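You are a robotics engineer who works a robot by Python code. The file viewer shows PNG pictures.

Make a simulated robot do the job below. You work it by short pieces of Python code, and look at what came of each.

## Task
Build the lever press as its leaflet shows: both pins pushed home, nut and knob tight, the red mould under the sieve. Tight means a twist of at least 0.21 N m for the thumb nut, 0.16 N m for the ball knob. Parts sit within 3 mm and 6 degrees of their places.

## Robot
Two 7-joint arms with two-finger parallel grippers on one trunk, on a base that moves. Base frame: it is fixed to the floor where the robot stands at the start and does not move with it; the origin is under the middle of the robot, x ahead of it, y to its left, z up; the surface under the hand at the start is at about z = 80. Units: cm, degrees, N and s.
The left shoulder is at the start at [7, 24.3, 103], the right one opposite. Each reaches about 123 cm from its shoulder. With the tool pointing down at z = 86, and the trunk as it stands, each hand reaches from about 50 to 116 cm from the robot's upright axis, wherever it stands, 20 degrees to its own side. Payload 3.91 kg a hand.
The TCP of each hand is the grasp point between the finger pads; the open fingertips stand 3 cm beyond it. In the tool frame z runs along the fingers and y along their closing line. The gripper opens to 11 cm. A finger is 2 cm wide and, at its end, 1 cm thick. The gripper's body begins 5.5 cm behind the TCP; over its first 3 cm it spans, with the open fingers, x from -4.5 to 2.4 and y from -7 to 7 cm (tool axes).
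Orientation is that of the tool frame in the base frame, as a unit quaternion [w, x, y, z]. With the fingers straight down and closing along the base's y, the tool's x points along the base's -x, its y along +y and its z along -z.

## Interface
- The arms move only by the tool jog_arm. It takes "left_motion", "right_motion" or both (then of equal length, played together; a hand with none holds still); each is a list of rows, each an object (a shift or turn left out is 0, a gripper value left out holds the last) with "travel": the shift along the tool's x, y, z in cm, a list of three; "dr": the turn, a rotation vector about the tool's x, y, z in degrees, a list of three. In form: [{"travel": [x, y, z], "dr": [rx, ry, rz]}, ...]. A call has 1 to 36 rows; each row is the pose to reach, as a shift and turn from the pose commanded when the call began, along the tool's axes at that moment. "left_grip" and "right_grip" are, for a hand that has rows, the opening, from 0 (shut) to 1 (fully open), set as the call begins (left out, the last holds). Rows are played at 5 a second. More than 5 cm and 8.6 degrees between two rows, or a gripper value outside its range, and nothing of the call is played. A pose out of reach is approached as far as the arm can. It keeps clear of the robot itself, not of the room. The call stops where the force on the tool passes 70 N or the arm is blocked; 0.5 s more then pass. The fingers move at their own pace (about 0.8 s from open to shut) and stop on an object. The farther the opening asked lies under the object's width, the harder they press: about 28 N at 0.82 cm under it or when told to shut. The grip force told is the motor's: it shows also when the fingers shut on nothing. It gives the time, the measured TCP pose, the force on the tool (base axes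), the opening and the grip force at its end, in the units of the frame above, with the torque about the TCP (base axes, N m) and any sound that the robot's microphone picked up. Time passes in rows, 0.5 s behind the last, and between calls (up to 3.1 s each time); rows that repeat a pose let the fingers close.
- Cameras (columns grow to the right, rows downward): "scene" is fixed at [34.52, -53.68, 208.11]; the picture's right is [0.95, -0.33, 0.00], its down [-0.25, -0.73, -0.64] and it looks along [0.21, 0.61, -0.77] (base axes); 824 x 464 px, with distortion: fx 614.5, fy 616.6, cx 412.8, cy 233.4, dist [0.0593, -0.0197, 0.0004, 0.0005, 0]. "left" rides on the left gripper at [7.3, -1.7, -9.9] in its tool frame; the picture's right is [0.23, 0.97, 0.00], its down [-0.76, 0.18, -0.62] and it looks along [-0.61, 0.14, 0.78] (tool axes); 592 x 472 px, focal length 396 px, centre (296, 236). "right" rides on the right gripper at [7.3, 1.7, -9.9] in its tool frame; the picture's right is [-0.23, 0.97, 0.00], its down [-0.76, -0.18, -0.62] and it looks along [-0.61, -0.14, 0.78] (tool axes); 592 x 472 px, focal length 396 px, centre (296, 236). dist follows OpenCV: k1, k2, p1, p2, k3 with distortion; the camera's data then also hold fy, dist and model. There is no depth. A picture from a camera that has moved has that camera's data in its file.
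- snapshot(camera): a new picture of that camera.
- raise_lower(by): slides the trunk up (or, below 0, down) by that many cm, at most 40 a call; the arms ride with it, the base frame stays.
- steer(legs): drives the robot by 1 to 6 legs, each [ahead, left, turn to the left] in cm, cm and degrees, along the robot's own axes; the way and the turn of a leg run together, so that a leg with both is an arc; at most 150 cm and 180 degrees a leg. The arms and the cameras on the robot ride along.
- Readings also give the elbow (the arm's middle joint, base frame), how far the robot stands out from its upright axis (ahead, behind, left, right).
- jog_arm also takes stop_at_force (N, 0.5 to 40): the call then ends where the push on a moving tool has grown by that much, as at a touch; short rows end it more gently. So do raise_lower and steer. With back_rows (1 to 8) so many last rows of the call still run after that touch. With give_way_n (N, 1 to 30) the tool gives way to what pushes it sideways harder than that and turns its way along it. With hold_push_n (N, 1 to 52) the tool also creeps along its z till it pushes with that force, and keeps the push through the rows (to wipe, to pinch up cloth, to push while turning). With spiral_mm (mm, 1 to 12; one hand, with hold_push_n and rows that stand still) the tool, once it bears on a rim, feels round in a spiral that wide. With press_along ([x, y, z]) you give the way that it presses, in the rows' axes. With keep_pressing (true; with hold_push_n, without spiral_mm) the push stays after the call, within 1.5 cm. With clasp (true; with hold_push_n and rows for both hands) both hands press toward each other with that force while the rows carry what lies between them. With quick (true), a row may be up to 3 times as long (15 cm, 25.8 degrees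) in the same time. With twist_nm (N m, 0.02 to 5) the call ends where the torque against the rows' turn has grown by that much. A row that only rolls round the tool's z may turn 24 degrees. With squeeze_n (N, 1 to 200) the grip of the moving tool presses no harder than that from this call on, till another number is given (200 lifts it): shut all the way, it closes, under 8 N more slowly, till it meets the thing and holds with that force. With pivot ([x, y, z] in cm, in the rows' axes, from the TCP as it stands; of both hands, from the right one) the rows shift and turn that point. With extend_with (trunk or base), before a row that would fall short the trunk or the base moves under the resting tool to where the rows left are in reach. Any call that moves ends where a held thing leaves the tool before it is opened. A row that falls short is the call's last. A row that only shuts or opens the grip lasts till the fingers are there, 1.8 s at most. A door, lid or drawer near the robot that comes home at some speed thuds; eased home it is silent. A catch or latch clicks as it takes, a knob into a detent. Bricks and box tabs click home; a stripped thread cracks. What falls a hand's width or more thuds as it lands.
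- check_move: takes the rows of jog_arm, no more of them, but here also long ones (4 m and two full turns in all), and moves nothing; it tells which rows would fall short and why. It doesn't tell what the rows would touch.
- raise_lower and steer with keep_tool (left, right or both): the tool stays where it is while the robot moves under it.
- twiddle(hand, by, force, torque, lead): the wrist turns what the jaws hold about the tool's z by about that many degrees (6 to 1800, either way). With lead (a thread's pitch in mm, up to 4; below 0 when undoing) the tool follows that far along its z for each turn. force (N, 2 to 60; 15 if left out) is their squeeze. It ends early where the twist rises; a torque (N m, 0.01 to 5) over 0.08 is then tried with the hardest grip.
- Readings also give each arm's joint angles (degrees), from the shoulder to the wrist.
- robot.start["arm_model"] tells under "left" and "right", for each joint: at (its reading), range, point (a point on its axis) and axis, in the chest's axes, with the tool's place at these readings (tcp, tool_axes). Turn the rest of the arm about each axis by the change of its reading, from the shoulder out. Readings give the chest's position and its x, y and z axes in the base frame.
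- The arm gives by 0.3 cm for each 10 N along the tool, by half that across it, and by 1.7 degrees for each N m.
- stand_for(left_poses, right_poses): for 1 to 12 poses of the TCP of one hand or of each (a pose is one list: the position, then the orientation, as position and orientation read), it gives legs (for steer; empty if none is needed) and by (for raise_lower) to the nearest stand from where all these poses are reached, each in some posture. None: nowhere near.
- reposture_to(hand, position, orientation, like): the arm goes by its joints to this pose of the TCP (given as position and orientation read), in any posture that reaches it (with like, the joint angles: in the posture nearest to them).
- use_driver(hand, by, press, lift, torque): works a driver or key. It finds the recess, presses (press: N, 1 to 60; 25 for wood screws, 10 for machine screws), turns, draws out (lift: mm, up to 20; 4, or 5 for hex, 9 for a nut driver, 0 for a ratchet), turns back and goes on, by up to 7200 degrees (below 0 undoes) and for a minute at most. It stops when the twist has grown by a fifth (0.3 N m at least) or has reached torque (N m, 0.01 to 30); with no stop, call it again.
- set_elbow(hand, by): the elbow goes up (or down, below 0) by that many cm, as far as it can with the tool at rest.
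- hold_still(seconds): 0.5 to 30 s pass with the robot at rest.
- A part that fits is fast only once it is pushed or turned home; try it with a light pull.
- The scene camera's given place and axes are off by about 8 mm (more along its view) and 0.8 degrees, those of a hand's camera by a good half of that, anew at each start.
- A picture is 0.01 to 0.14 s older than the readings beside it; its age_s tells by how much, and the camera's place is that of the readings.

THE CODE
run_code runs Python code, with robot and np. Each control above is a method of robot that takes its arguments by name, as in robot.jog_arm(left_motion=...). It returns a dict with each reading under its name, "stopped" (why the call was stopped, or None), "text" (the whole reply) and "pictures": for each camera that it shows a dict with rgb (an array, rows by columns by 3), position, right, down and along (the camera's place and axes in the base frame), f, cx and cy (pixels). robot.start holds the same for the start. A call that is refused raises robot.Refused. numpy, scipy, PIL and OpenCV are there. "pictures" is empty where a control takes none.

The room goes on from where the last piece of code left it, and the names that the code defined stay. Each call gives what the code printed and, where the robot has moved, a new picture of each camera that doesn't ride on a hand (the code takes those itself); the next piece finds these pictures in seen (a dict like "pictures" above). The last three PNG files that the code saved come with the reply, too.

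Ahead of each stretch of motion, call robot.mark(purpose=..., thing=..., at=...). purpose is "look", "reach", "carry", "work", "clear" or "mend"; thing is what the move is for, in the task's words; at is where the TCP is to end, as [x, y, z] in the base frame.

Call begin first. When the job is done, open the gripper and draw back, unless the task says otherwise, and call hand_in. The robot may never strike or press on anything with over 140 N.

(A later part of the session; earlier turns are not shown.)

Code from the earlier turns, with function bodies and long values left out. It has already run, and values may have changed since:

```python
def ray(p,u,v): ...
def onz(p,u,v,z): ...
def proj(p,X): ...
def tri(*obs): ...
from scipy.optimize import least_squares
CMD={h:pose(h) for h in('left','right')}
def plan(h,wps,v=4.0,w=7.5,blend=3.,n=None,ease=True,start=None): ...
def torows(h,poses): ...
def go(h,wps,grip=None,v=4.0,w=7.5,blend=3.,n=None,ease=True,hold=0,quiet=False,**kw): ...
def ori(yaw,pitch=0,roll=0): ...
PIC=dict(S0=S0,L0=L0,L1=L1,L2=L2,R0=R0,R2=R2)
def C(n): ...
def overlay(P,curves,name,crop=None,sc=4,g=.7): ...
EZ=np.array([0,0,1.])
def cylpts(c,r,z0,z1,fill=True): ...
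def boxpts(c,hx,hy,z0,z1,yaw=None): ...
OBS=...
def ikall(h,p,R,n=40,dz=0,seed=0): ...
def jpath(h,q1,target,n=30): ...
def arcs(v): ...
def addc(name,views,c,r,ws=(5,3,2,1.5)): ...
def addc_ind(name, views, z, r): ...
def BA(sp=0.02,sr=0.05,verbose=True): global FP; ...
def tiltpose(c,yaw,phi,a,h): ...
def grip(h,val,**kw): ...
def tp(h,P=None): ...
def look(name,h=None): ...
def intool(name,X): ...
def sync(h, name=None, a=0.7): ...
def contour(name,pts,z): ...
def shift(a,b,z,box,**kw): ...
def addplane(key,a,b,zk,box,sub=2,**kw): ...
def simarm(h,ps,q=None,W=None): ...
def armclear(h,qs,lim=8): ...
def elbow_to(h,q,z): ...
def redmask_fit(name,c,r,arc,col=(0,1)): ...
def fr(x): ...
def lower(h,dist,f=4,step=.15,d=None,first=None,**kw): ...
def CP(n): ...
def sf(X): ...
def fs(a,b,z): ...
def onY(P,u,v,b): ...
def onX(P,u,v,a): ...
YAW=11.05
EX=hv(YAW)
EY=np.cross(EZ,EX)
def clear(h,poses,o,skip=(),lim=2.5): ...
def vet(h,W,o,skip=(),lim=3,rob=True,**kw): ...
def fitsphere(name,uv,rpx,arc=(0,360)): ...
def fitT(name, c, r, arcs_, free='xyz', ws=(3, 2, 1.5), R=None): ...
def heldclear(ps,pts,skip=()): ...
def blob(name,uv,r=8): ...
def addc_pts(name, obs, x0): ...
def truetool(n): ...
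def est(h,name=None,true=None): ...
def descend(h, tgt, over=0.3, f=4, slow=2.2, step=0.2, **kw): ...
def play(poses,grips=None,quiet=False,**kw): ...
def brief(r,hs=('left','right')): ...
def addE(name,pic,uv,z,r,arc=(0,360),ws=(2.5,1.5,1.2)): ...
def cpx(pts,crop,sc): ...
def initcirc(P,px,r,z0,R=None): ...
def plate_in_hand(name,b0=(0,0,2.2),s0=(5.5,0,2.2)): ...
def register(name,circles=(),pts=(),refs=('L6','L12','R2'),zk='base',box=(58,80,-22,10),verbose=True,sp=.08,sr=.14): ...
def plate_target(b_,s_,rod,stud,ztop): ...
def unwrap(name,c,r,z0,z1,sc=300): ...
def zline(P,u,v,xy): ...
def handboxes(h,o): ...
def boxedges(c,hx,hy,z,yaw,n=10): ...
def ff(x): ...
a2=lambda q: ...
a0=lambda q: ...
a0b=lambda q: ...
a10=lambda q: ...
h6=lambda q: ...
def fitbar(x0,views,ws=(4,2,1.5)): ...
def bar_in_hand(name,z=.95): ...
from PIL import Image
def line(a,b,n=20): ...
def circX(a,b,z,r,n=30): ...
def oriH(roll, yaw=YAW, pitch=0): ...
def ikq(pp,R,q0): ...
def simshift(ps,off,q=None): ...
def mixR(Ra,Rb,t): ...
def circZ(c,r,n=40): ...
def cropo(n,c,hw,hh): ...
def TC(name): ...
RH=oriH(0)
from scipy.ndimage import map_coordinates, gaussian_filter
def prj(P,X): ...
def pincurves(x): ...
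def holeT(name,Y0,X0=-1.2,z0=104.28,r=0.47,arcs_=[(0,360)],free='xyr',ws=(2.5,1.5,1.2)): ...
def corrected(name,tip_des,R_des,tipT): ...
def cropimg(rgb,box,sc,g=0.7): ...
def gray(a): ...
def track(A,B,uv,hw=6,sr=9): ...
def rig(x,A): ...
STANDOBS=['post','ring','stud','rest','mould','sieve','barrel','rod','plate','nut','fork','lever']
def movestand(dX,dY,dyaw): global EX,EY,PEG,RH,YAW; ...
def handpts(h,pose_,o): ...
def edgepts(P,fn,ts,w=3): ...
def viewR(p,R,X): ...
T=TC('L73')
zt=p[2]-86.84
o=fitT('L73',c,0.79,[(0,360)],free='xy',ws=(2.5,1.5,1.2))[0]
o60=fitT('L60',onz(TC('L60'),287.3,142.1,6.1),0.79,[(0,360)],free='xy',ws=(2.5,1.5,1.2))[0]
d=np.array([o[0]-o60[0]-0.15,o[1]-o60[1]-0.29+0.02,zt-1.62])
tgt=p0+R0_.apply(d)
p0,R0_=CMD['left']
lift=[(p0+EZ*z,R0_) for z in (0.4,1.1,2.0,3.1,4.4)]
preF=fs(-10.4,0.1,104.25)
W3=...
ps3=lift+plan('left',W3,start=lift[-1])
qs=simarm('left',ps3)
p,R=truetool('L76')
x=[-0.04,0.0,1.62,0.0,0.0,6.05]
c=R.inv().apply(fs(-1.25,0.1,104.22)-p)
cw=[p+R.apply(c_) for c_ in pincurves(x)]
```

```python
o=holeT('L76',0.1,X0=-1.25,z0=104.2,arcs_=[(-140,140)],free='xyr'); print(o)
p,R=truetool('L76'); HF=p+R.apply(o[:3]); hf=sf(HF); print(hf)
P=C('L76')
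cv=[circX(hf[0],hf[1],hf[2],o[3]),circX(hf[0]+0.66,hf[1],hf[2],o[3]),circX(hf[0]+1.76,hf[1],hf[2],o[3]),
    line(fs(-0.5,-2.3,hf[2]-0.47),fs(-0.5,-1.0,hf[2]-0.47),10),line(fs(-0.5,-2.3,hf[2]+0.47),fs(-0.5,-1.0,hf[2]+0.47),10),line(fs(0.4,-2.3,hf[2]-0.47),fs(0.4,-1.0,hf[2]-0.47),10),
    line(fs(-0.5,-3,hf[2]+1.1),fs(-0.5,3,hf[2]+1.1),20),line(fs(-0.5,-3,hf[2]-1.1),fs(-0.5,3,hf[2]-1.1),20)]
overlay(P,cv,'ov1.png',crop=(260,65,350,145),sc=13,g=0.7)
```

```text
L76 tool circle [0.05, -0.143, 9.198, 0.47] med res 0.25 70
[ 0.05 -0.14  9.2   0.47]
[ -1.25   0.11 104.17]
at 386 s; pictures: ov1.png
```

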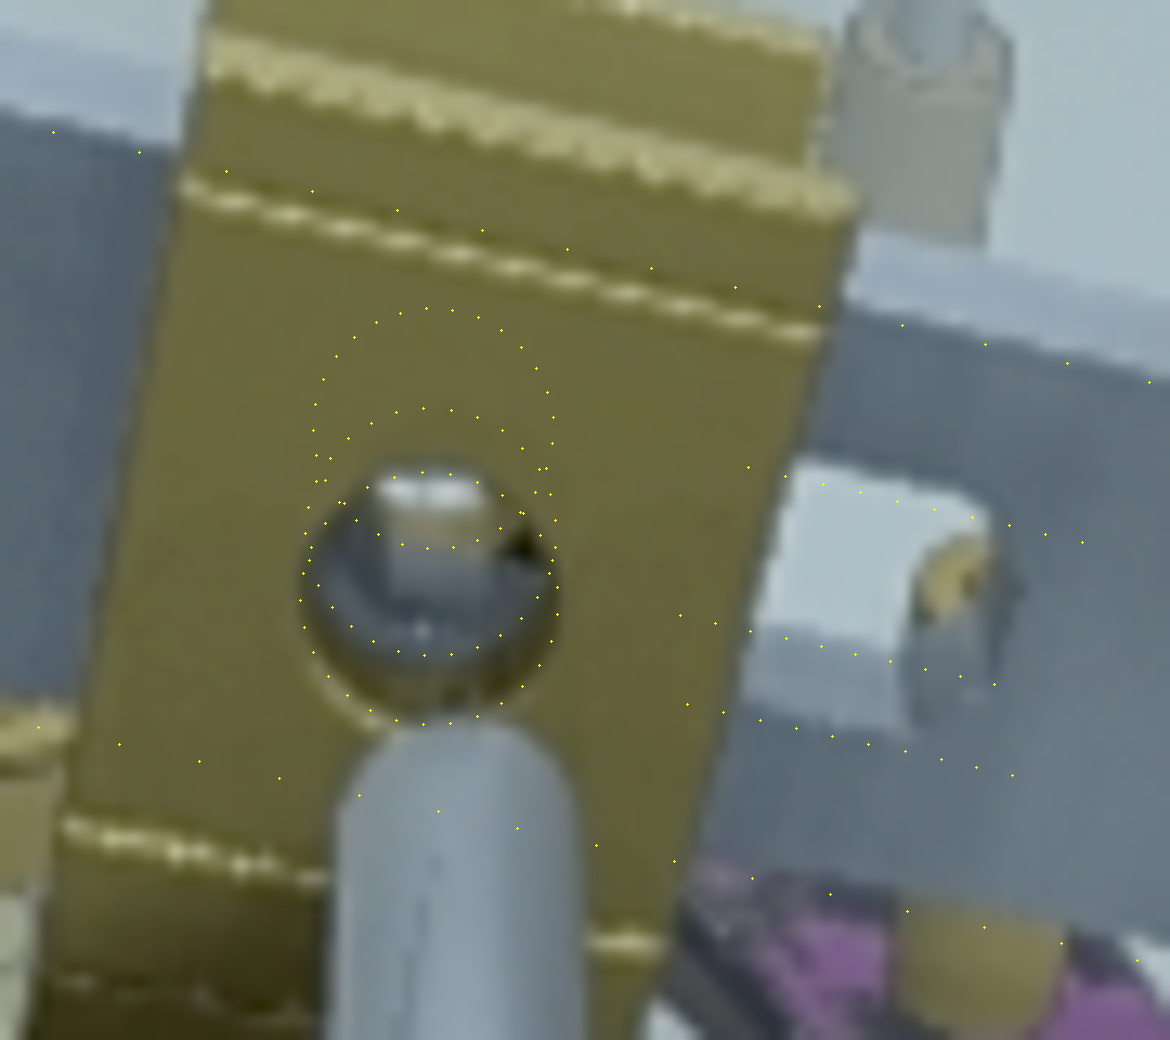

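```python
tipT=np.array([-0.05,0.0,7.67])
HFa=HF+0.03*EZ-0.02*EY
tg=corrected('L76',HFa-0.4*EX,RH,tipT)
robot.mark(purpose='carry',thing='second red-headed pin',at=[float(v) for v in tg[0]])
p0,R0_=CMD['left']
ps=[(p0+(tg[0]-p0)*a+( (tg[0]-p0)-((tg[0]-p0)@EX)*EX)*(b-a),mixR(R0_,tg[1],b)) for a,b in [(0.25,0.4),(0.55,0.8),(0.82,1),(1,1)]]
r=play({'left':ps},stop_at_force=4)
look('L77')
o=holeT('L77',0.11,X0=-1.25,z0=104.17,arcs_=[(-100,100)],free='xy'); print(o)
p,R=truetool('L77'); print(sf(p), (RH.inv()*R).as_rotvec(degrees=True))
overlay(TC('L77'),pincurves(x)[3:]+[circZ(o[:3],o[3])],'ov1.png',crop=(270,90,325,160),sc=15,g=0.7)
```

```text
left p [ 60.03  -4.7  104.17] ypr [-22.06  89.82 148.93] F [0.3, 0.1, -0.1] M [0.01, 0.04, 0.03] open 1.64 gf 28.3 J [84.6, 21.0, -108.3, 110.5, -9.6, -100.9, -72.4] elb [38.58, 40.4, 120.23]
L77 pic-cmd [ 0.02 -0.   -0.14] [ 0.25  0.1  -0.06] read-cmd [ 0.05 -0.13 -0.17] [ 0.09  0.12 -0.06]
L77 tool circle [-0.003, 0.093, 7.999, 0.47] med res 0.28 50
[-0.    0.09  8.    0.47]
[ -9.25   0.2  104.2 ] [0.05 0.2  0.06]
at 388 s; pictures: scene, ov1.png
```

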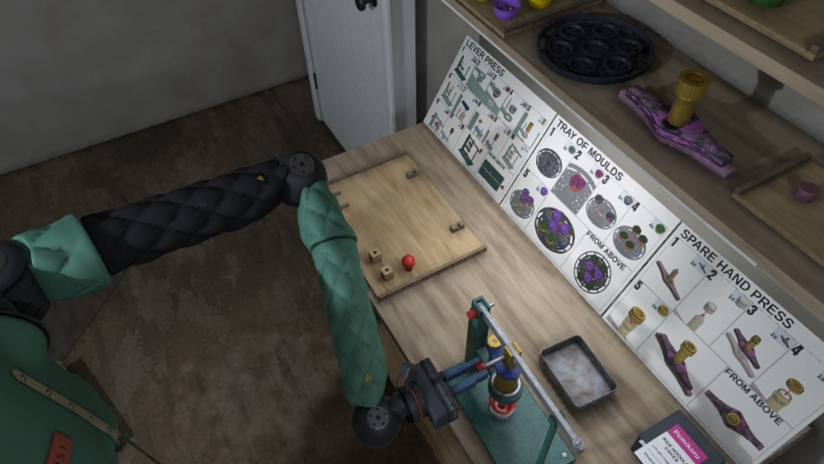

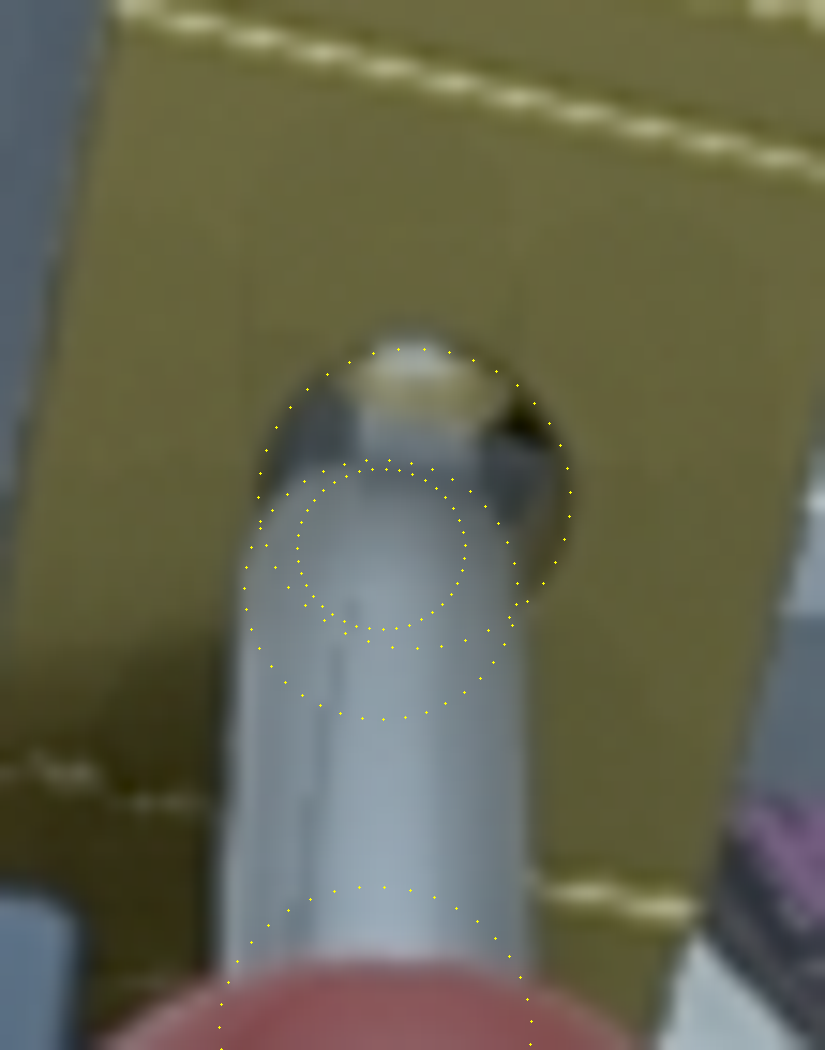

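```python
p0,R0_=CMD['left']
robot.mark(purpose='work',thing='push the second pin home through fork and lever',at=[float(v) for v in p0+4.65*EX])
ds=[0.05,0.18,0.33,0.5,0.7,0.9,1.1,1.35,1.6,1.85,2.1,2.35,2.6,2.85,3.1,3.4,3.7,4.0,4.25,4.45,4.6,4.72,4.84,4.96,5.08,5.2,5.32]
ps=[(p0+EX*d-EY*0.10+EZ*0.07,R0_) for d in ds]
r=play({'left':ps},stop_at_force=9)
F=np.array(r['left_ft_force']); print('F stand',F@EX,F@EY,F[2], 'travel',(CMD['left'][0]-p0)@EX, r.get('heard'))
look('L78'); look('R45')
p,R=truetool('L78'); print(sf(p), (RH.inv()*R).as_rotvec(degrees=True))
overlay(TC('L78'),pincurves(x)[:3],'ov1.png',crop=(230,70,360,230),sc=7,g=0.7)
overlay(C('R45'),[circX(-1.25,0.1,104.2,0.47)],'ov2.png',crop=(240,45,345,125),sc=11,g=0.8)
s=robot.snapshot(camera='scene'); PIC['S78']=s['pictures']['scene']
Image.fromarray(np.concatenate([cropimg(PIC['S73']['rgb'],(450,290,540,390),9),cropimg(PIC['S78']['rgb'],(450,290,540,390),9)],1)).save('cmp_s.png')
```

```text
STOPPED: stopped in row 27 (left hand): the force on the tool changed by as much as was asked; the commanded pose now lies on the row's line, as far along as the tool got
left p [ 64.77  -4.03 104.17] ypr [-22.1   89.64 148.97] F [-2.3, -0.9, 2.6] M [-0.02, -0.05, -0.04] open 1.64 gf 28.2 J [84.8, 21.0, -107.9, 105.1, -9.3, -95.4, -71.9] elb [38.43, 40.3, 120.7]
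F stand -2.412011538847926 -0.5312253160989767 2.6 travel 4.840000000000011 None
L78 pic-cmd [-0.03 -0.13 -0.26] [ 0.18  0.02 -0.16] read-cmd [-0.01 -0.12 -0.24] [ 0.03 -0.04 -0.14]
R45 pic-cmd [-0.04 -0.28 -0.29] [ 0.13 -0.47  0.16] read-cmd [ 0.07 -0.05 -0.23] [ 0.02 -0.57  0.23]
[ -4.49  -0.02 104.15] [-0.05  0.27 -0.02]
at 394 s; pictures: scene, ov1.png, ov2.png, cmp_s.png
```

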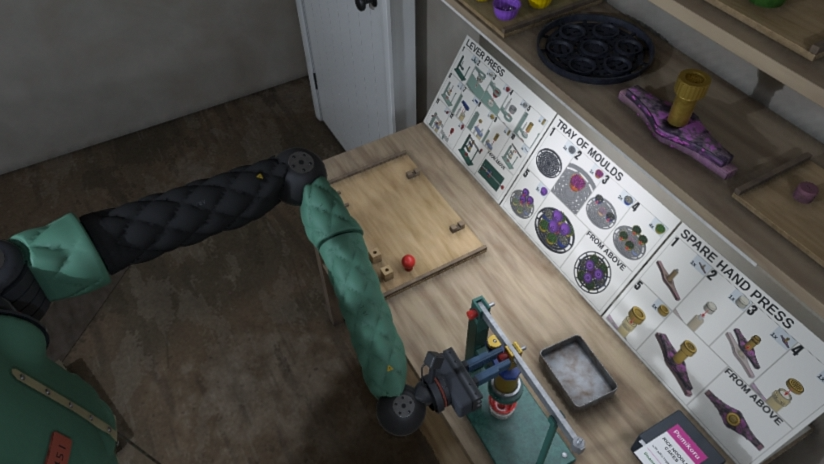

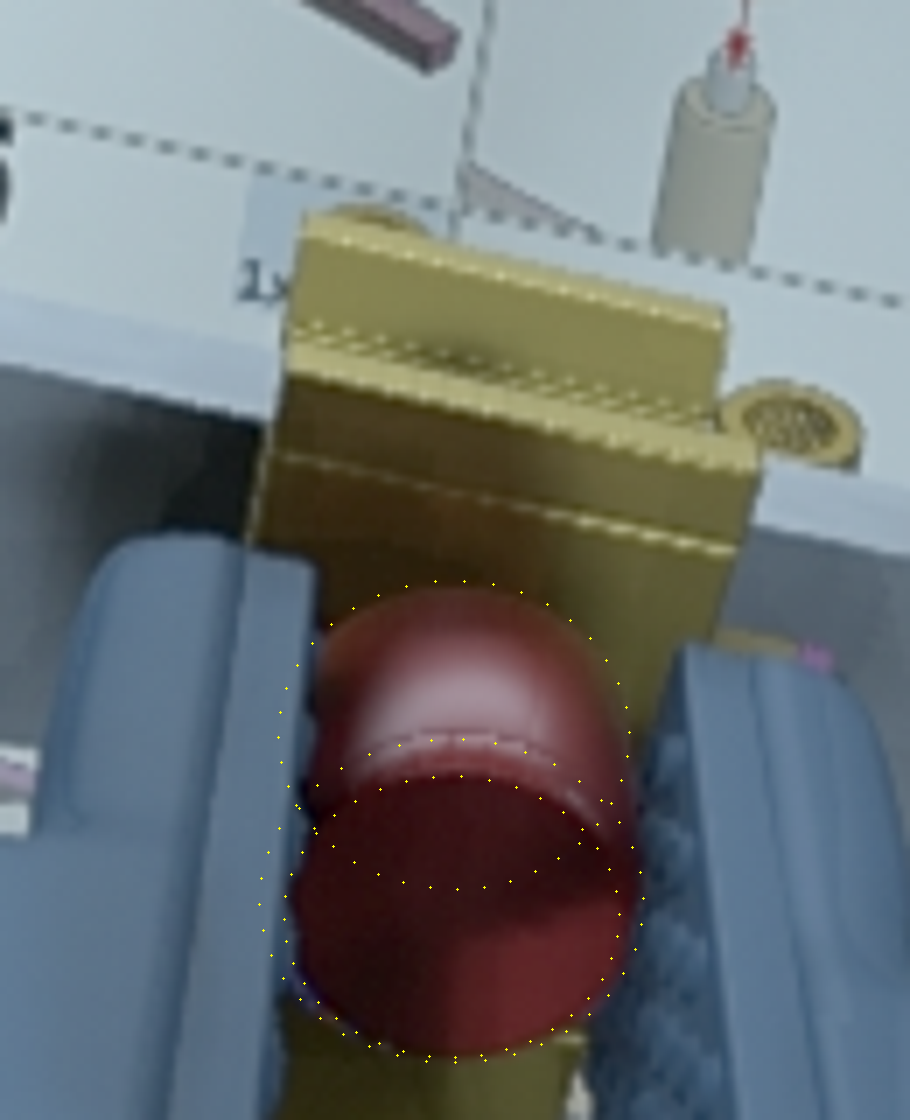

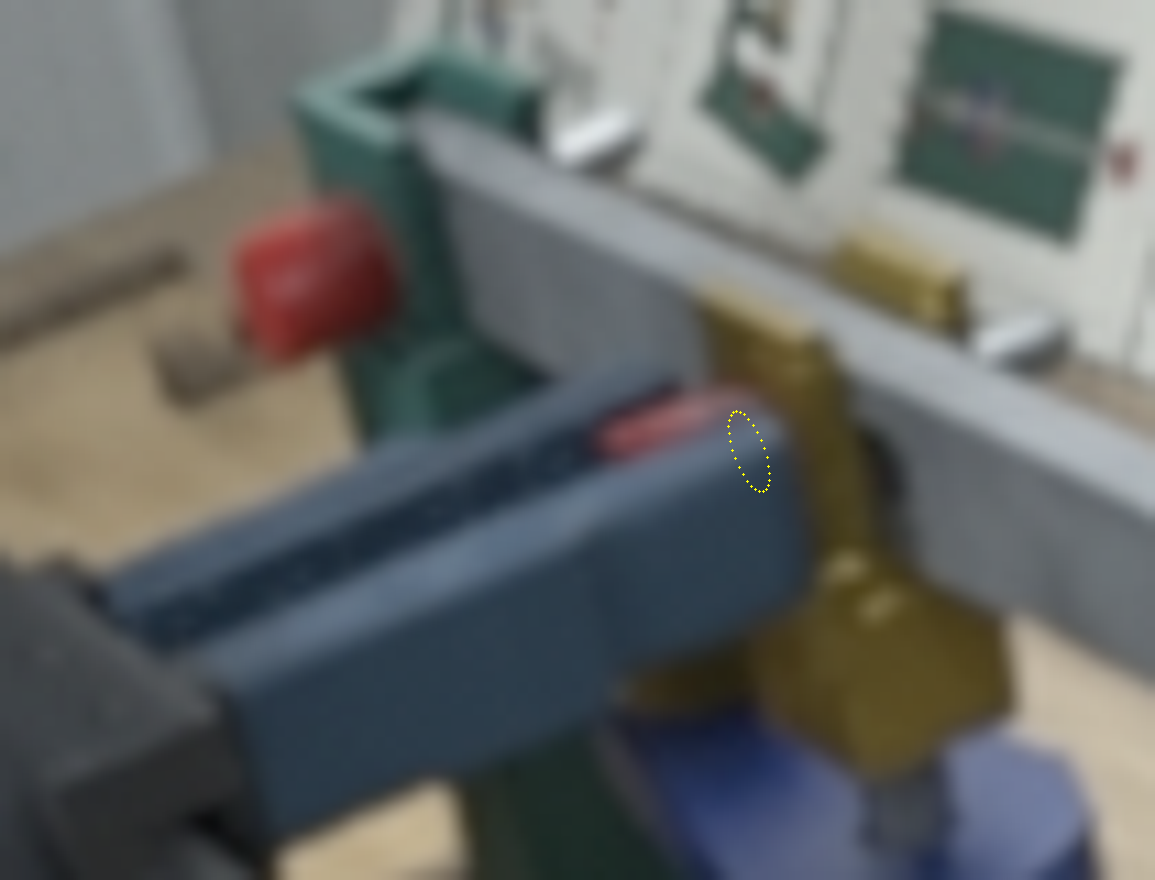

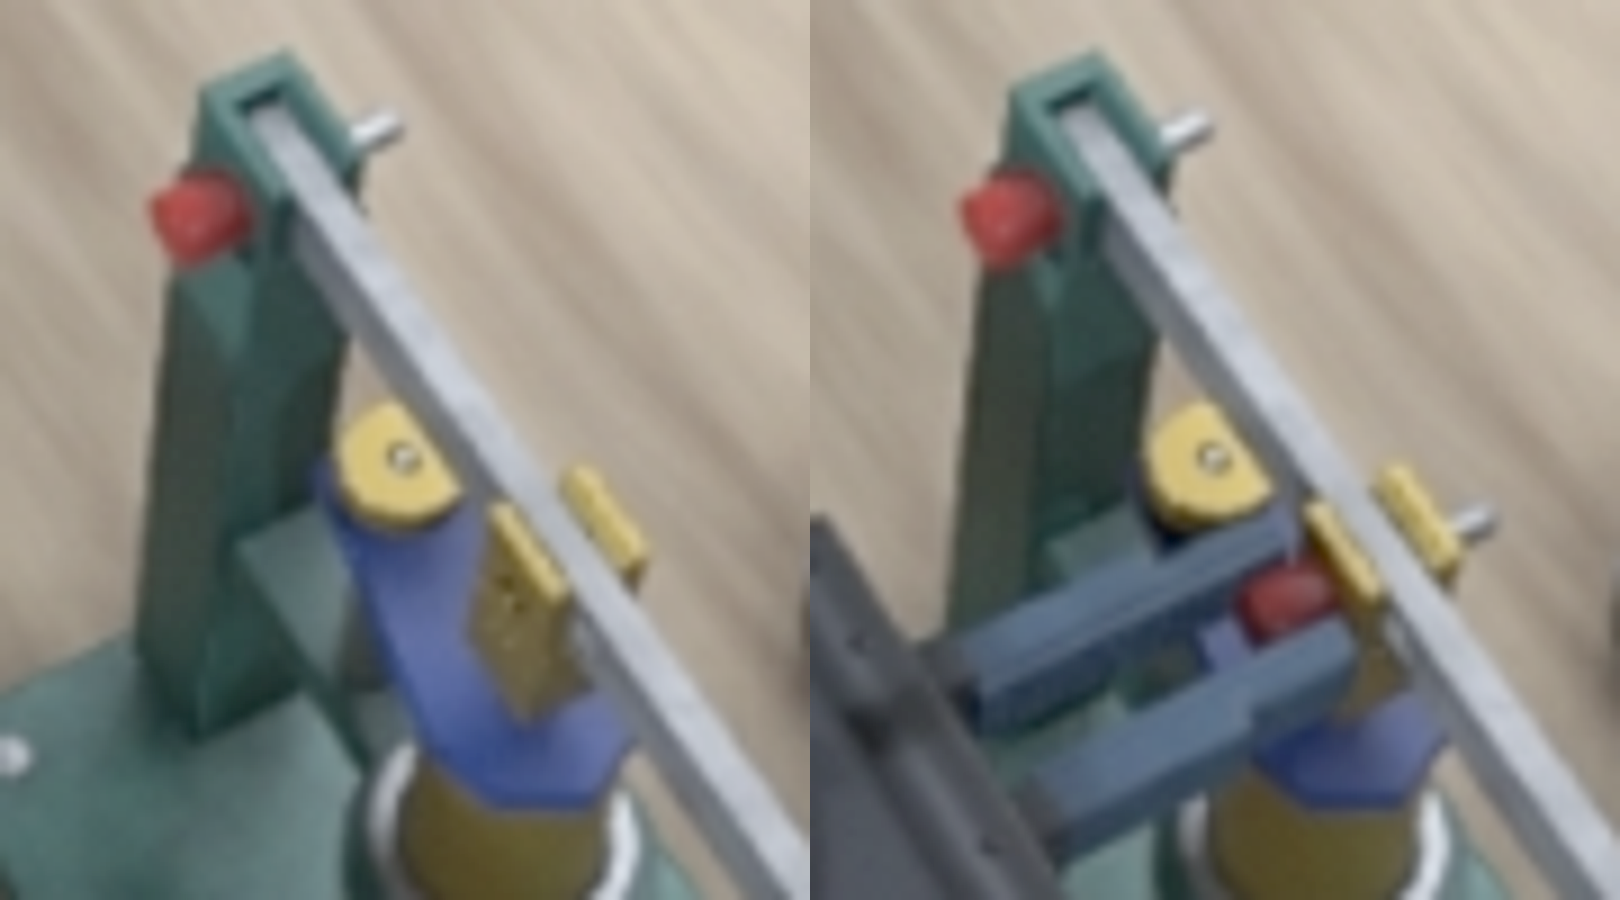

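```python
k60,a60=fitsphere('L60',(419,66),42); k73,a73=fitsphere('L73',(451,181),35); k59,a59=fitsphere('L59',(422,65),42)
K,res=tri((C('L60'),*k60),(C('L73'),*k73),(C('L59'),*k59)); print(K,res,[np.linalg.norm(K-C(n)['position'])*np.sin(a) for n,a in (('L60',a60),('L73',a73))])
for n,k,a in (('L60',k60,a60),('L73',k73,a73)):
    d=ray(C(n),*k); d=d/np.linalg.norm(d); print(C(n)['position']+d*1.7/np.sin(a))
OBS['fpin']=np.array([fs(a,0.05+b,104.2+c) for a in (-3,-2.1,-1.2) for b,c in ((0.9,0),(-0.9,0),(0,0.9),(0,-0.9))]+[fs(3,0,104.2)]); STANDOBS.append('fpin')
OBS['rhand']=handpts('right',CMD['right'],11)
p0,R0_=CMD['left']; yk=-75
KP=np.array([62.08,39.05,83.78])
WL=[(p0-EX*5.5,R0_),(np.array([55.5,12,105.]),mixR(R0_,ori(yk),0.35)),(np.r_[KP[:2]-[1,3],98.],mixR(R0_,ori(yk),0.9)),(np.r_[KP[:2],91.5],ori(yk))]
vet('left',WL,5.3,lim=4)
print([ (np.round(sf(p_+R_.apply([0,0,2.9])),1).tolist()) for p_,R_ in plan('left',WL)][:10])
for yw in (10,-20):
    qq,e1,e2,pts=ikq(fs(0,-19.5,110.5),ori(yw),np.array([85,15,-85,60,80,-90,90.])); print(yw,np.round(qq),round(e1,2),np.round(pts[3]))
```

```text
[62.02 38.98 83.9 ] [0.1, 0.09, 0.02] [np.float64(1.7100517803869393), np.float64(1.7139118110956113)]
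[[ 66.96  52.04 117.93]
 [ 58.01  45.01 101.96]]
[[ 66.22  60.41 120.01]
 [ 56.33  51.25 101.86]]
clear 20 {'rod': (3.68, 'f+t', 0), 'nut': (3.69, 'f-t', 0), 'fork': (2.31, 'f+t', 0), 'lever': (2.71, 'f+t', 0), 'fpin': (1.7, 'f+t', 0), 'ppin': (3.76, 'f+t', 5), 'knob': (2.65, 'f+t', 19)}
arm {} end q [ 54.  51. -54.  93.  69. -97. -41.] elbow [ 18.  64. 107.]
every row is in reach
[[-3.3, 0.1, 104.4], [-6.4, 0.8, 104.4], [-7.3, 3.9, 104.3], [-7.5, 6.9, 104.2], [-7.8, 10.0, 104.0], [-8.1, 13.0, 103.9], [-8.5, 16.0, 103.8], [-8.4, 18.8, 103.3], [-7.7, 21.3, 102.4], [-6.9, 23.8, 101.5]]
10 [ 89.  -3. -83.  53.  85. -95.  66.] 0.0 [ 41.  17. 126.]
-20 [ 89.  -3. -83.  53.  85. -94.  36.] 0.0 [ 41.  17. 126.]
at 394 s; pictures: scene
```

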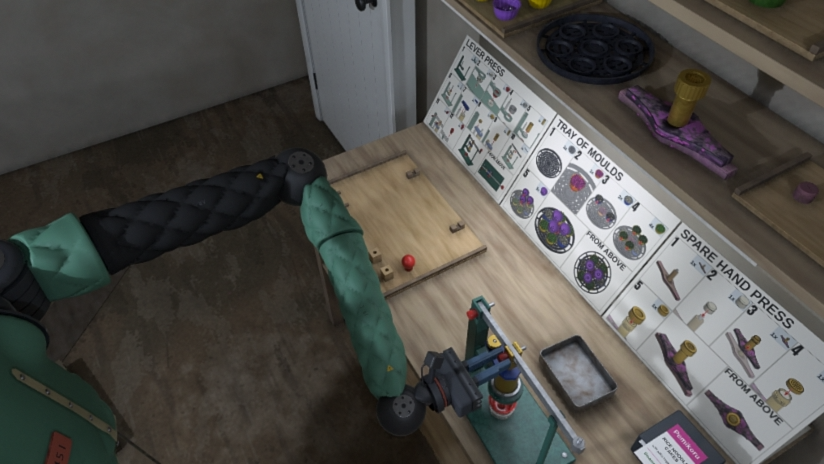

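```python
KP=np.array([62.02,38.98,83.87])
WL=[(p0-EX*5.5,R0_),(np.array([55.5,12,105.]),mixR(R0_,ori(yk),0.35)),(np.r_[KP[:2]-[1,3],98.],mixR(R0_,ori(yk),0.9)),(np.r_[KP[:2],90.5],ori(yk))]
robot.mark(purpose='clear',thing='second red-headed pin',at=[float(v) for v in p0-EX*5.5])
r=grip('left',0.48)
look('L79')
robot.mark(purpose='reach',thing='ball knob',at=[float(v) for v in WL[-1][0]])
r=go('left',WL)
look('L80'); look('R46')
Image.fromarray(cropimg(PIC['L80']['rgb'],(0,0,592,400),2,0.7)).save('L80_v.png')
Image.fromarray(cropimg(PIC['L79']['rgb'],(200,70,400,240),5,0.7)).save('L79_v.png')
Image.fromarray(cropimg(PIC['R46']['rgb'],(245,40,445,160),7,0.8)).save('R46_v.png')
```

```text
left p [ 64.92  -3.99 104.23] ypr [ -9.54  89.67 161.46] F [-0.6, 0.1, -0.4] M [0.01, -0.01, -0.05] open 5.24 gf 0.1 J [84.9, 21.0, -107.9, 105.1, -9.3, -95.4, -72.0] elb [38.43, 40.47, 120.64]
L79 pic-cmd [ 0.1  -0.13 -0.07] [ 0.22  0.05 -0.08] read-cmd [ 0.14 -0.08 -0.18] [ 0.11 -0.04 -0.06]
left p [61.97 38.72 90.38] ypr [-74.89   0.18  -0.14] F [-0.3, 0.2, -1.0] M [-0.01, 0.01, 0.01] open 5.24 gf 0.1 J [53.6, 50.3, -55.1, 92.8, 67.6, -95.8, -40.7] elb [17.89, 63.95, 106.07]
L80 pic-cmd [-0.06 -0.22 -0.12] [0.17 0.06 0.  ] read-cmd [-0.05 -0.26 -0.12] [0.14 0.18 0.11]
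R46 pic-cmd [-0.1  -0.09 -0.22] [ 0.2  -0.43  0.13] read-cmd [ 0.   -0.07 -0.08] [ 0.04 -0.46  0.12]
at 399 s; pictures: scene, L80_v.png, L79_v.png, R46_v.png
```

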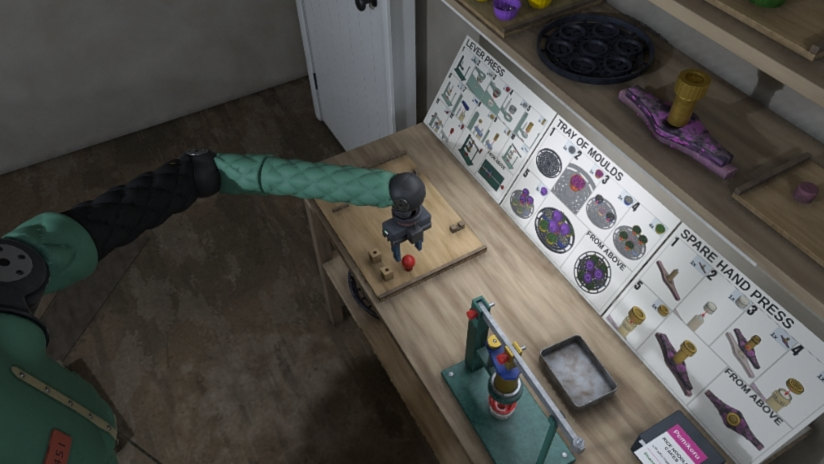

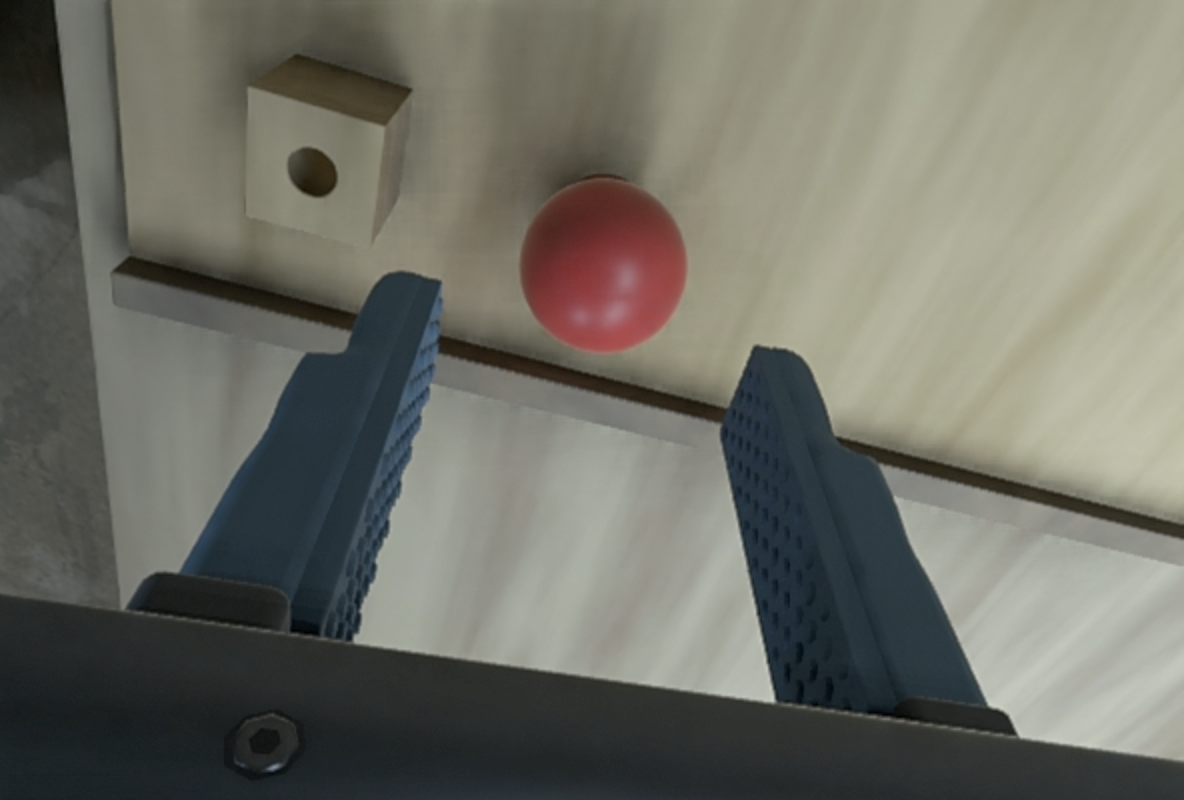

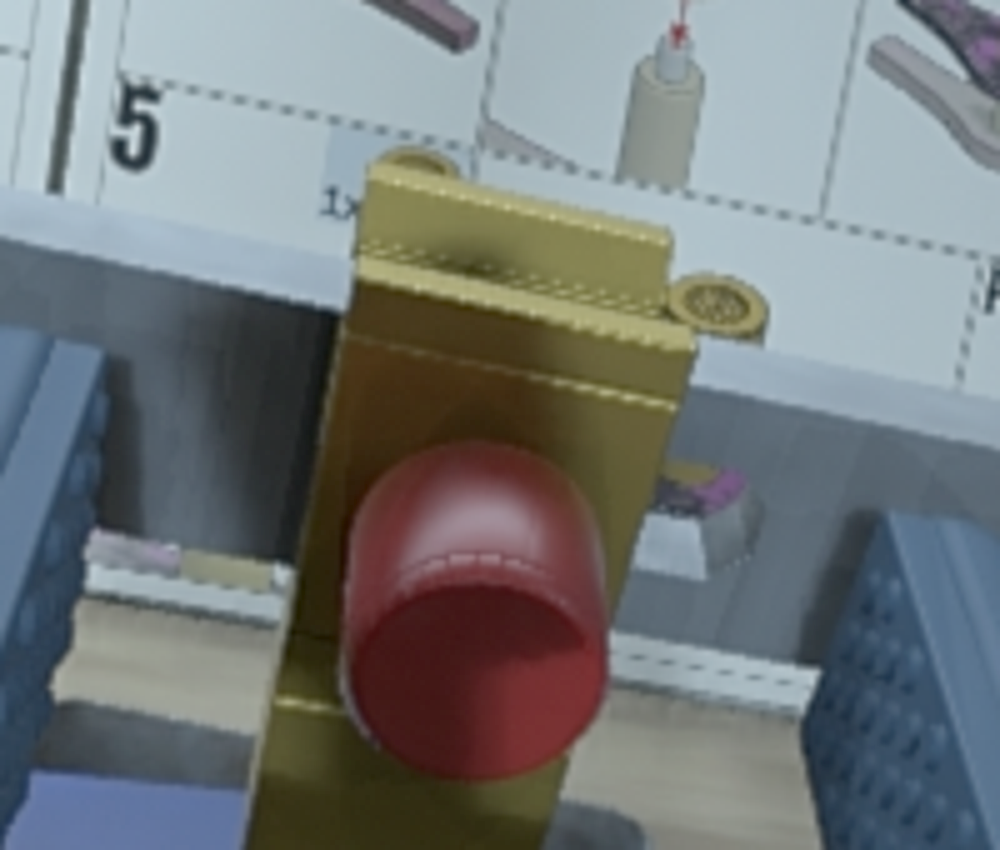

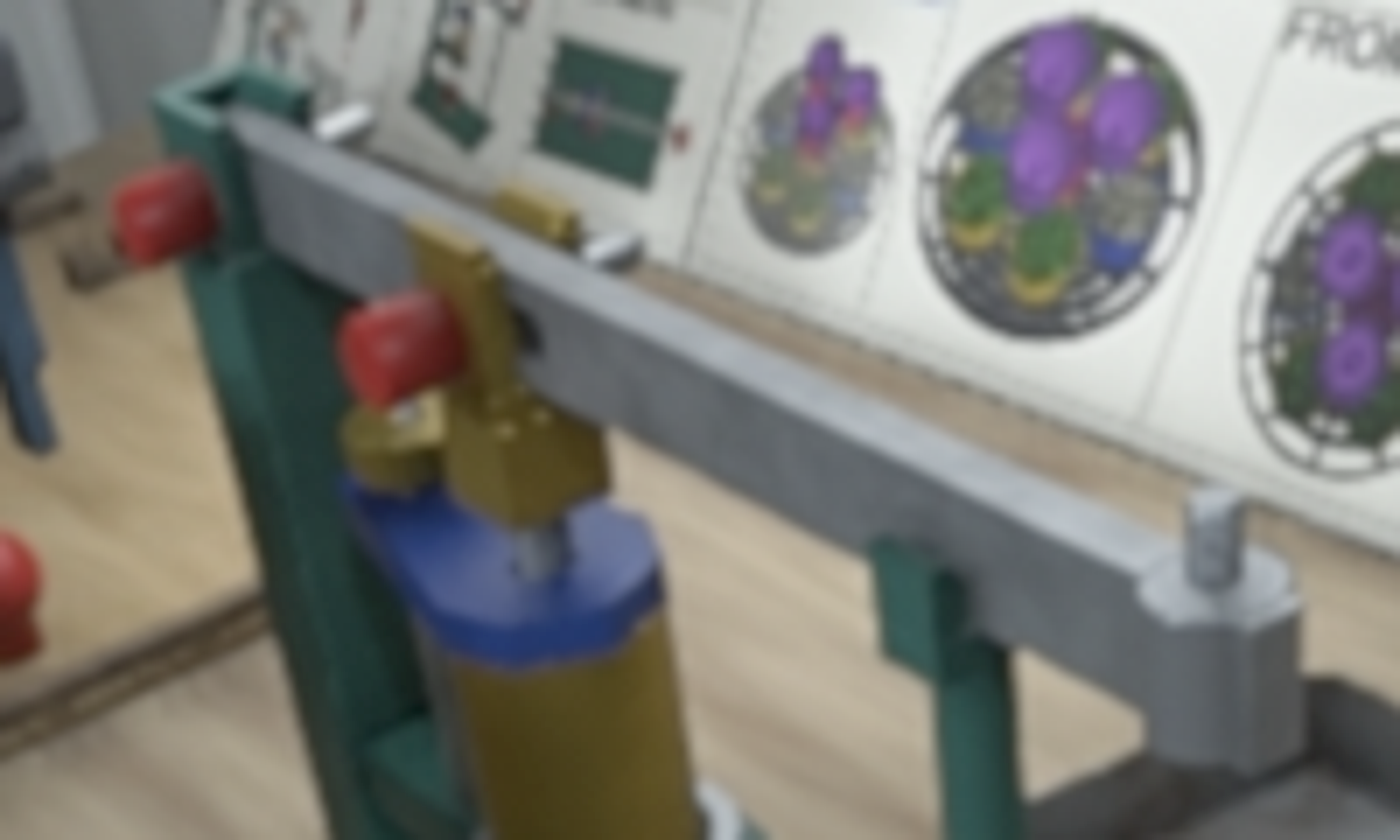

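```python
def ballT(name,uv,rpx,arc=(0,360),r=1.71):
    k,a=fitsphere(name,uv,rpx,arc); T=TC(name)
    X=onz(T,k[0],k[1],5.0); d=(X-T['position']); d/=np.linalg.norm(d)
    return T['position']+d*r/np.sin(a),d,k,a
b,d,k,a=ballT('L80',(302,132),42); p,R=truetool('L80'); print(b,d,'world',p+R.apply(b),p)
print(tri((C('L60'),*k60),(C('L73'),*k73),(C('L80'),*k)))
bz=onz(TC('L80'),k[0],k[1],p[2]-83.87); print(bz)
```

```text
[0.1  0.25 6.58] [-0.4   0.1   0.91] world [62.18 38.94 83.8 ] [61.96 38.76 90.38]
(array([62.07, 38.98, 83.89]), [0.06, 0.14, 0.09])
[0.13 0.25 6.51]
at 399 s; pictures: none, as the robot has not moved
```

```python
p0,R0_=CMD['left']
d=np.array([0.11,0.22,5.02])
tgt=p0+R0_.apply(d)
robot.mark(purpose='reach',thing='ball knob',at=[float(v) for v in tgt])
r=go('left',[(p0+R0_.apply([d[0],d[1],2.0]),R0_),(tgt,R0_)],v=1.3,blend=1.0)
look('L81')
uv=np.ravel(proj(TC('L81'),np.array([0,0,1.5])))[:2]; print(uv)
b,dd,k,a=ballT('L81',uv,51); p,R=truetool('L81'); print(b,dd,'world',p+R.apply(b),p, onz(TC('L81'),k[0],k[1],p[2]-83.85))
def ballcurves(b,T,r=1.71):
    d=b-T['position']; L=np.linalg.norm(d); d/=L; e1=np.cross(d,[0,1,0]); e1/=np.linalg.norm(e1); e2=np.cross(d,e1)
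    t=np.linspace(0,2*np.pi,60); rr=r*np.sqrt(1-(r/L)**2)
    return b-d*r*r/L+rr*(np.outer(np.cos(t),e1)+np.outer(np.sin(t),e2))
overlay(TC('L81'),[ballcurves(b,TC('L81')),circZ(b+[0,0,2.98],1.05)],'ov1.png',crop=(210,110,390,280),sc=6,g=0.6)
```

```text
left p [62.14 39.   85.39] ypr [-74.89   0.27  -0.21] F [0.2, -0.9, -0.4] M [0.02, 0.01, 0.0] open 5.24 gf 0.1 J [51.1, 49.4, -56.0, 90.4, 65.6, -92.3, -41.9] elb [17.7, 63.44, 104.63]
L81 pic-cmd [-0.12 -0.22 -0.23] [ 0.22  0.14 -0.07] read-cmd [-0.06 -0.14 -0.09] [0.21 0.27 0.11]
[294.26 202.28]
[-0.03  0.01  1.62] [-0.54  0.12  0.83] world [62.1  38.91 83.63] [62.08 38.93 85.25] [ 0.11 -0.02  1.4 ]
at 401 s; pictures: scene, ov1.png
```

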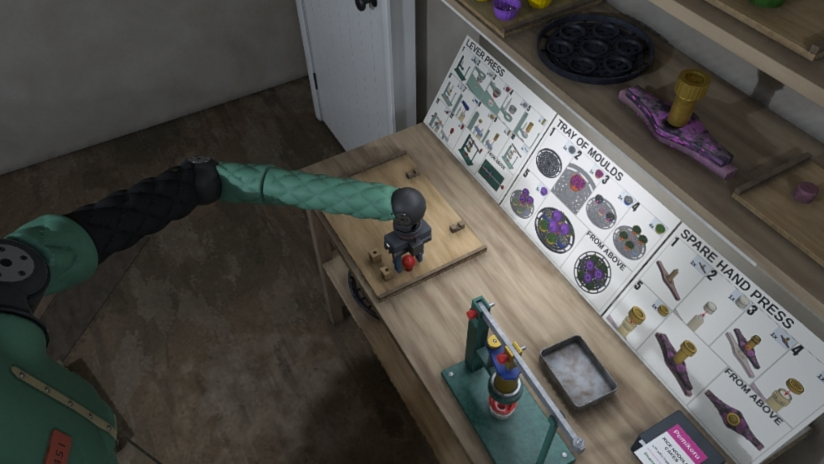

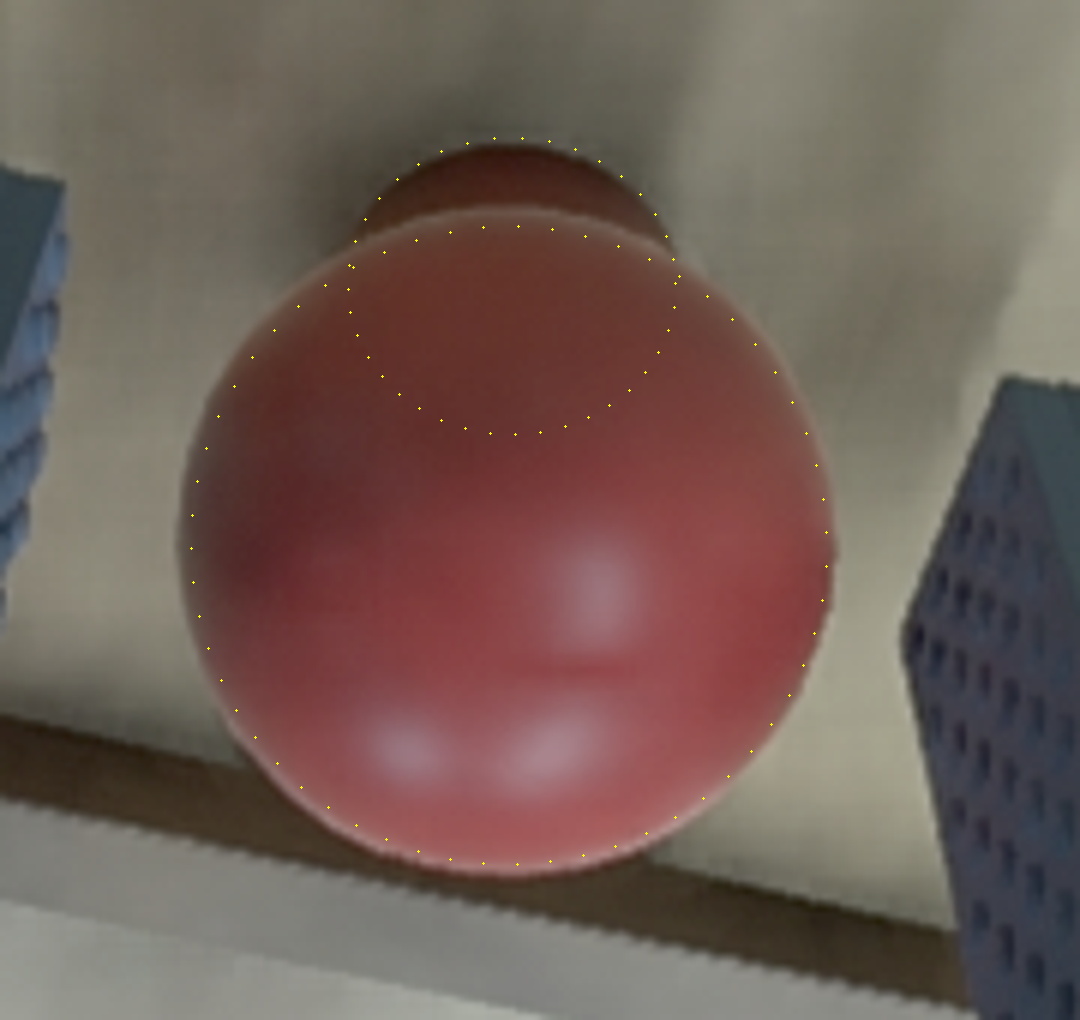

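```python
def ballfit(name,b0,r,arc=(0,360),w=2.5,T=None,it=3):
    T=T or TC(name); rgb=T['rgb'].astype(float); b=np.array(b0,float)
    for _ in range(it):
        cs=ballcurves(b,T,r); uv=prj(T,cs); c=uv.mean(0); E=[]
        for q_ in uv[:-1]:
            n=(q_-c)/np.linalg.norm(q_-c); ang=np.degrees(np.arctan2(-n[1],n[0]))%360
            if not (arc[0]<=ang<=arc[1] or arc[0]<=ang-360<=arc[1]): continue
            s_=np.arange(-w-2,w+2.01,0.1); pts=q_+np.outer(s_,n)
            prof=np.stack([map_coordinates(rgb[...,k],[pts[:,1],pts[:,0]],order=3) for k in range(3)],1)
            red=(prof[:,0]-prof[:,1]); out=red[-15:].mean(); 
            g=np.linalg.norm(gaussian_filter(np.gradient(prof,axis=0),(4,0)),axis=1)
            pk=[i for i in range(15,len(s_)-15) if g[i]>=g[i-1] and g[i]>g[i+1] and g[i]>0.45*g[15:-15].max()]
            if pk: E.append(q_+s_[pk[-1]]*n)
        E=np.array(E)
        D=np.array([onz(T,u,v,T['position'][2]+10*np.sign(T['along'][2]))-T['position'] for u,v in E]); D/=np.linalg.norm(D,axis=1)[:,None]
        def f(x_):
            d=x_-T['position']; L=np.linalg.norm(d); return (np.arccos(np.clip(D@d/L,-1,1))-np.arcsin(r/L))*396
        s=least_squares(f,b,loss='cauchy',f_scale=0.3); b=s.x
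    d=b-T['position']; L=np.linalg.norm(d)
    return b,d/L,np.arcsin(r/L),np.median(abs(s.fun))
A_=[]
for n in ('L60','L73','L80','L81'):
    p,R=truetool(n); b0=R.inv().apply(np.array([62.08,38.95,83.85])-p)
    b,d_,a,res=ballfit(n,b0,1.75,w=3.5); print(n,'tool',b.round(2),'world',(p+R.apply(b)).round(2),round(res,2))
```

```text
L60 tool [3.29 4.74 9.  ] world [62.06 39.07 83.93] 0.18
L73 tool [-1.73  8.71  8.88] world [61.87 39.08 84.01] 0.3
L80 tool [0.17 0.22 6.53] world [62.13 39.   83.85] 0.17
L81 tool [ 0.05 -0.03  1.5 ] world [62.04 38.97 83.75] 0.28
at 401 s; pictures: none, as the robot has not moved
```

```python
r=grip('left',0.0)
look('L82')
b,d_,a,res=ballfit('L82',[0.05,0,1.5],1.75,arc=(40,140),w=2.5); print(b,res)
overlay(TC('L82'),[ballcurves(np.array([0.05,0,1.5]),TC('L82'),1.75),circZ(np.array([0.05,0,4.48]),1.0)],'ov1.png',crop=(210,110,390,280),sc=6,g=0.6)
del OBS['knob']
p0,R0_=CMD['left']; RK=ori(YAW)
ST0=fs(0.05,-19.45,114.6)
W4=[(p0+EZ*6,R0_),(np.array([61,20,112.]),ori(-45)),(np.array([68,-14,117.5]),ori(0)),(ST0,RK)]
vet('left',W4,3.4,lim=5); ps=plan('left',W4)
heldclear(ps,np.array([[1.05*np.cos(t),1.05*np.sin(t),4.5] for t in np.arange(0,6.3,0.8)]))
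```

```text
left p [62.2  38.87 85.3 ] ypr [-74.89   0.14   0.18] F [-0.2, 0.3, 0.3] M [-0.03, 0.01, 0.03] open 3.43 gf 28.2 J [51.0, 49.4, -55.9, 90.5, 65.4, -92.1, -41.8] elb [17.48, 63.38, 104.61]
L82 pic-cmd [-0.13 -0.33 -0.23] [ 0.27 -0.13 -0.11] read-cmd [-0.   -0.27 -0.18] [ 0.18 -0.14  0.11]
[0.08 0.   1.58] 0.0807728098387982
clear 22 {'pin1': (2.15, 'f-t', 0), 'floor': (3.28, 'f-t', 0), 'post': (4.95, 'f+t', 11), 'lever': (4.75, 'f-t', 21)}
arm {} end q [  82.   -7.  -61.   53.   64. -108.   63.] elbow [ 40.  14. 121.]
every row is in reach
held {'pin1': (np.float64(3.84), 0), 'post': (np.float64(3.52), 11), 'table': (np.float64(3.16), 0), 'lever': (np.float64(3.06), 21)}
at 402 s; pictures: scene, ov1.png
```

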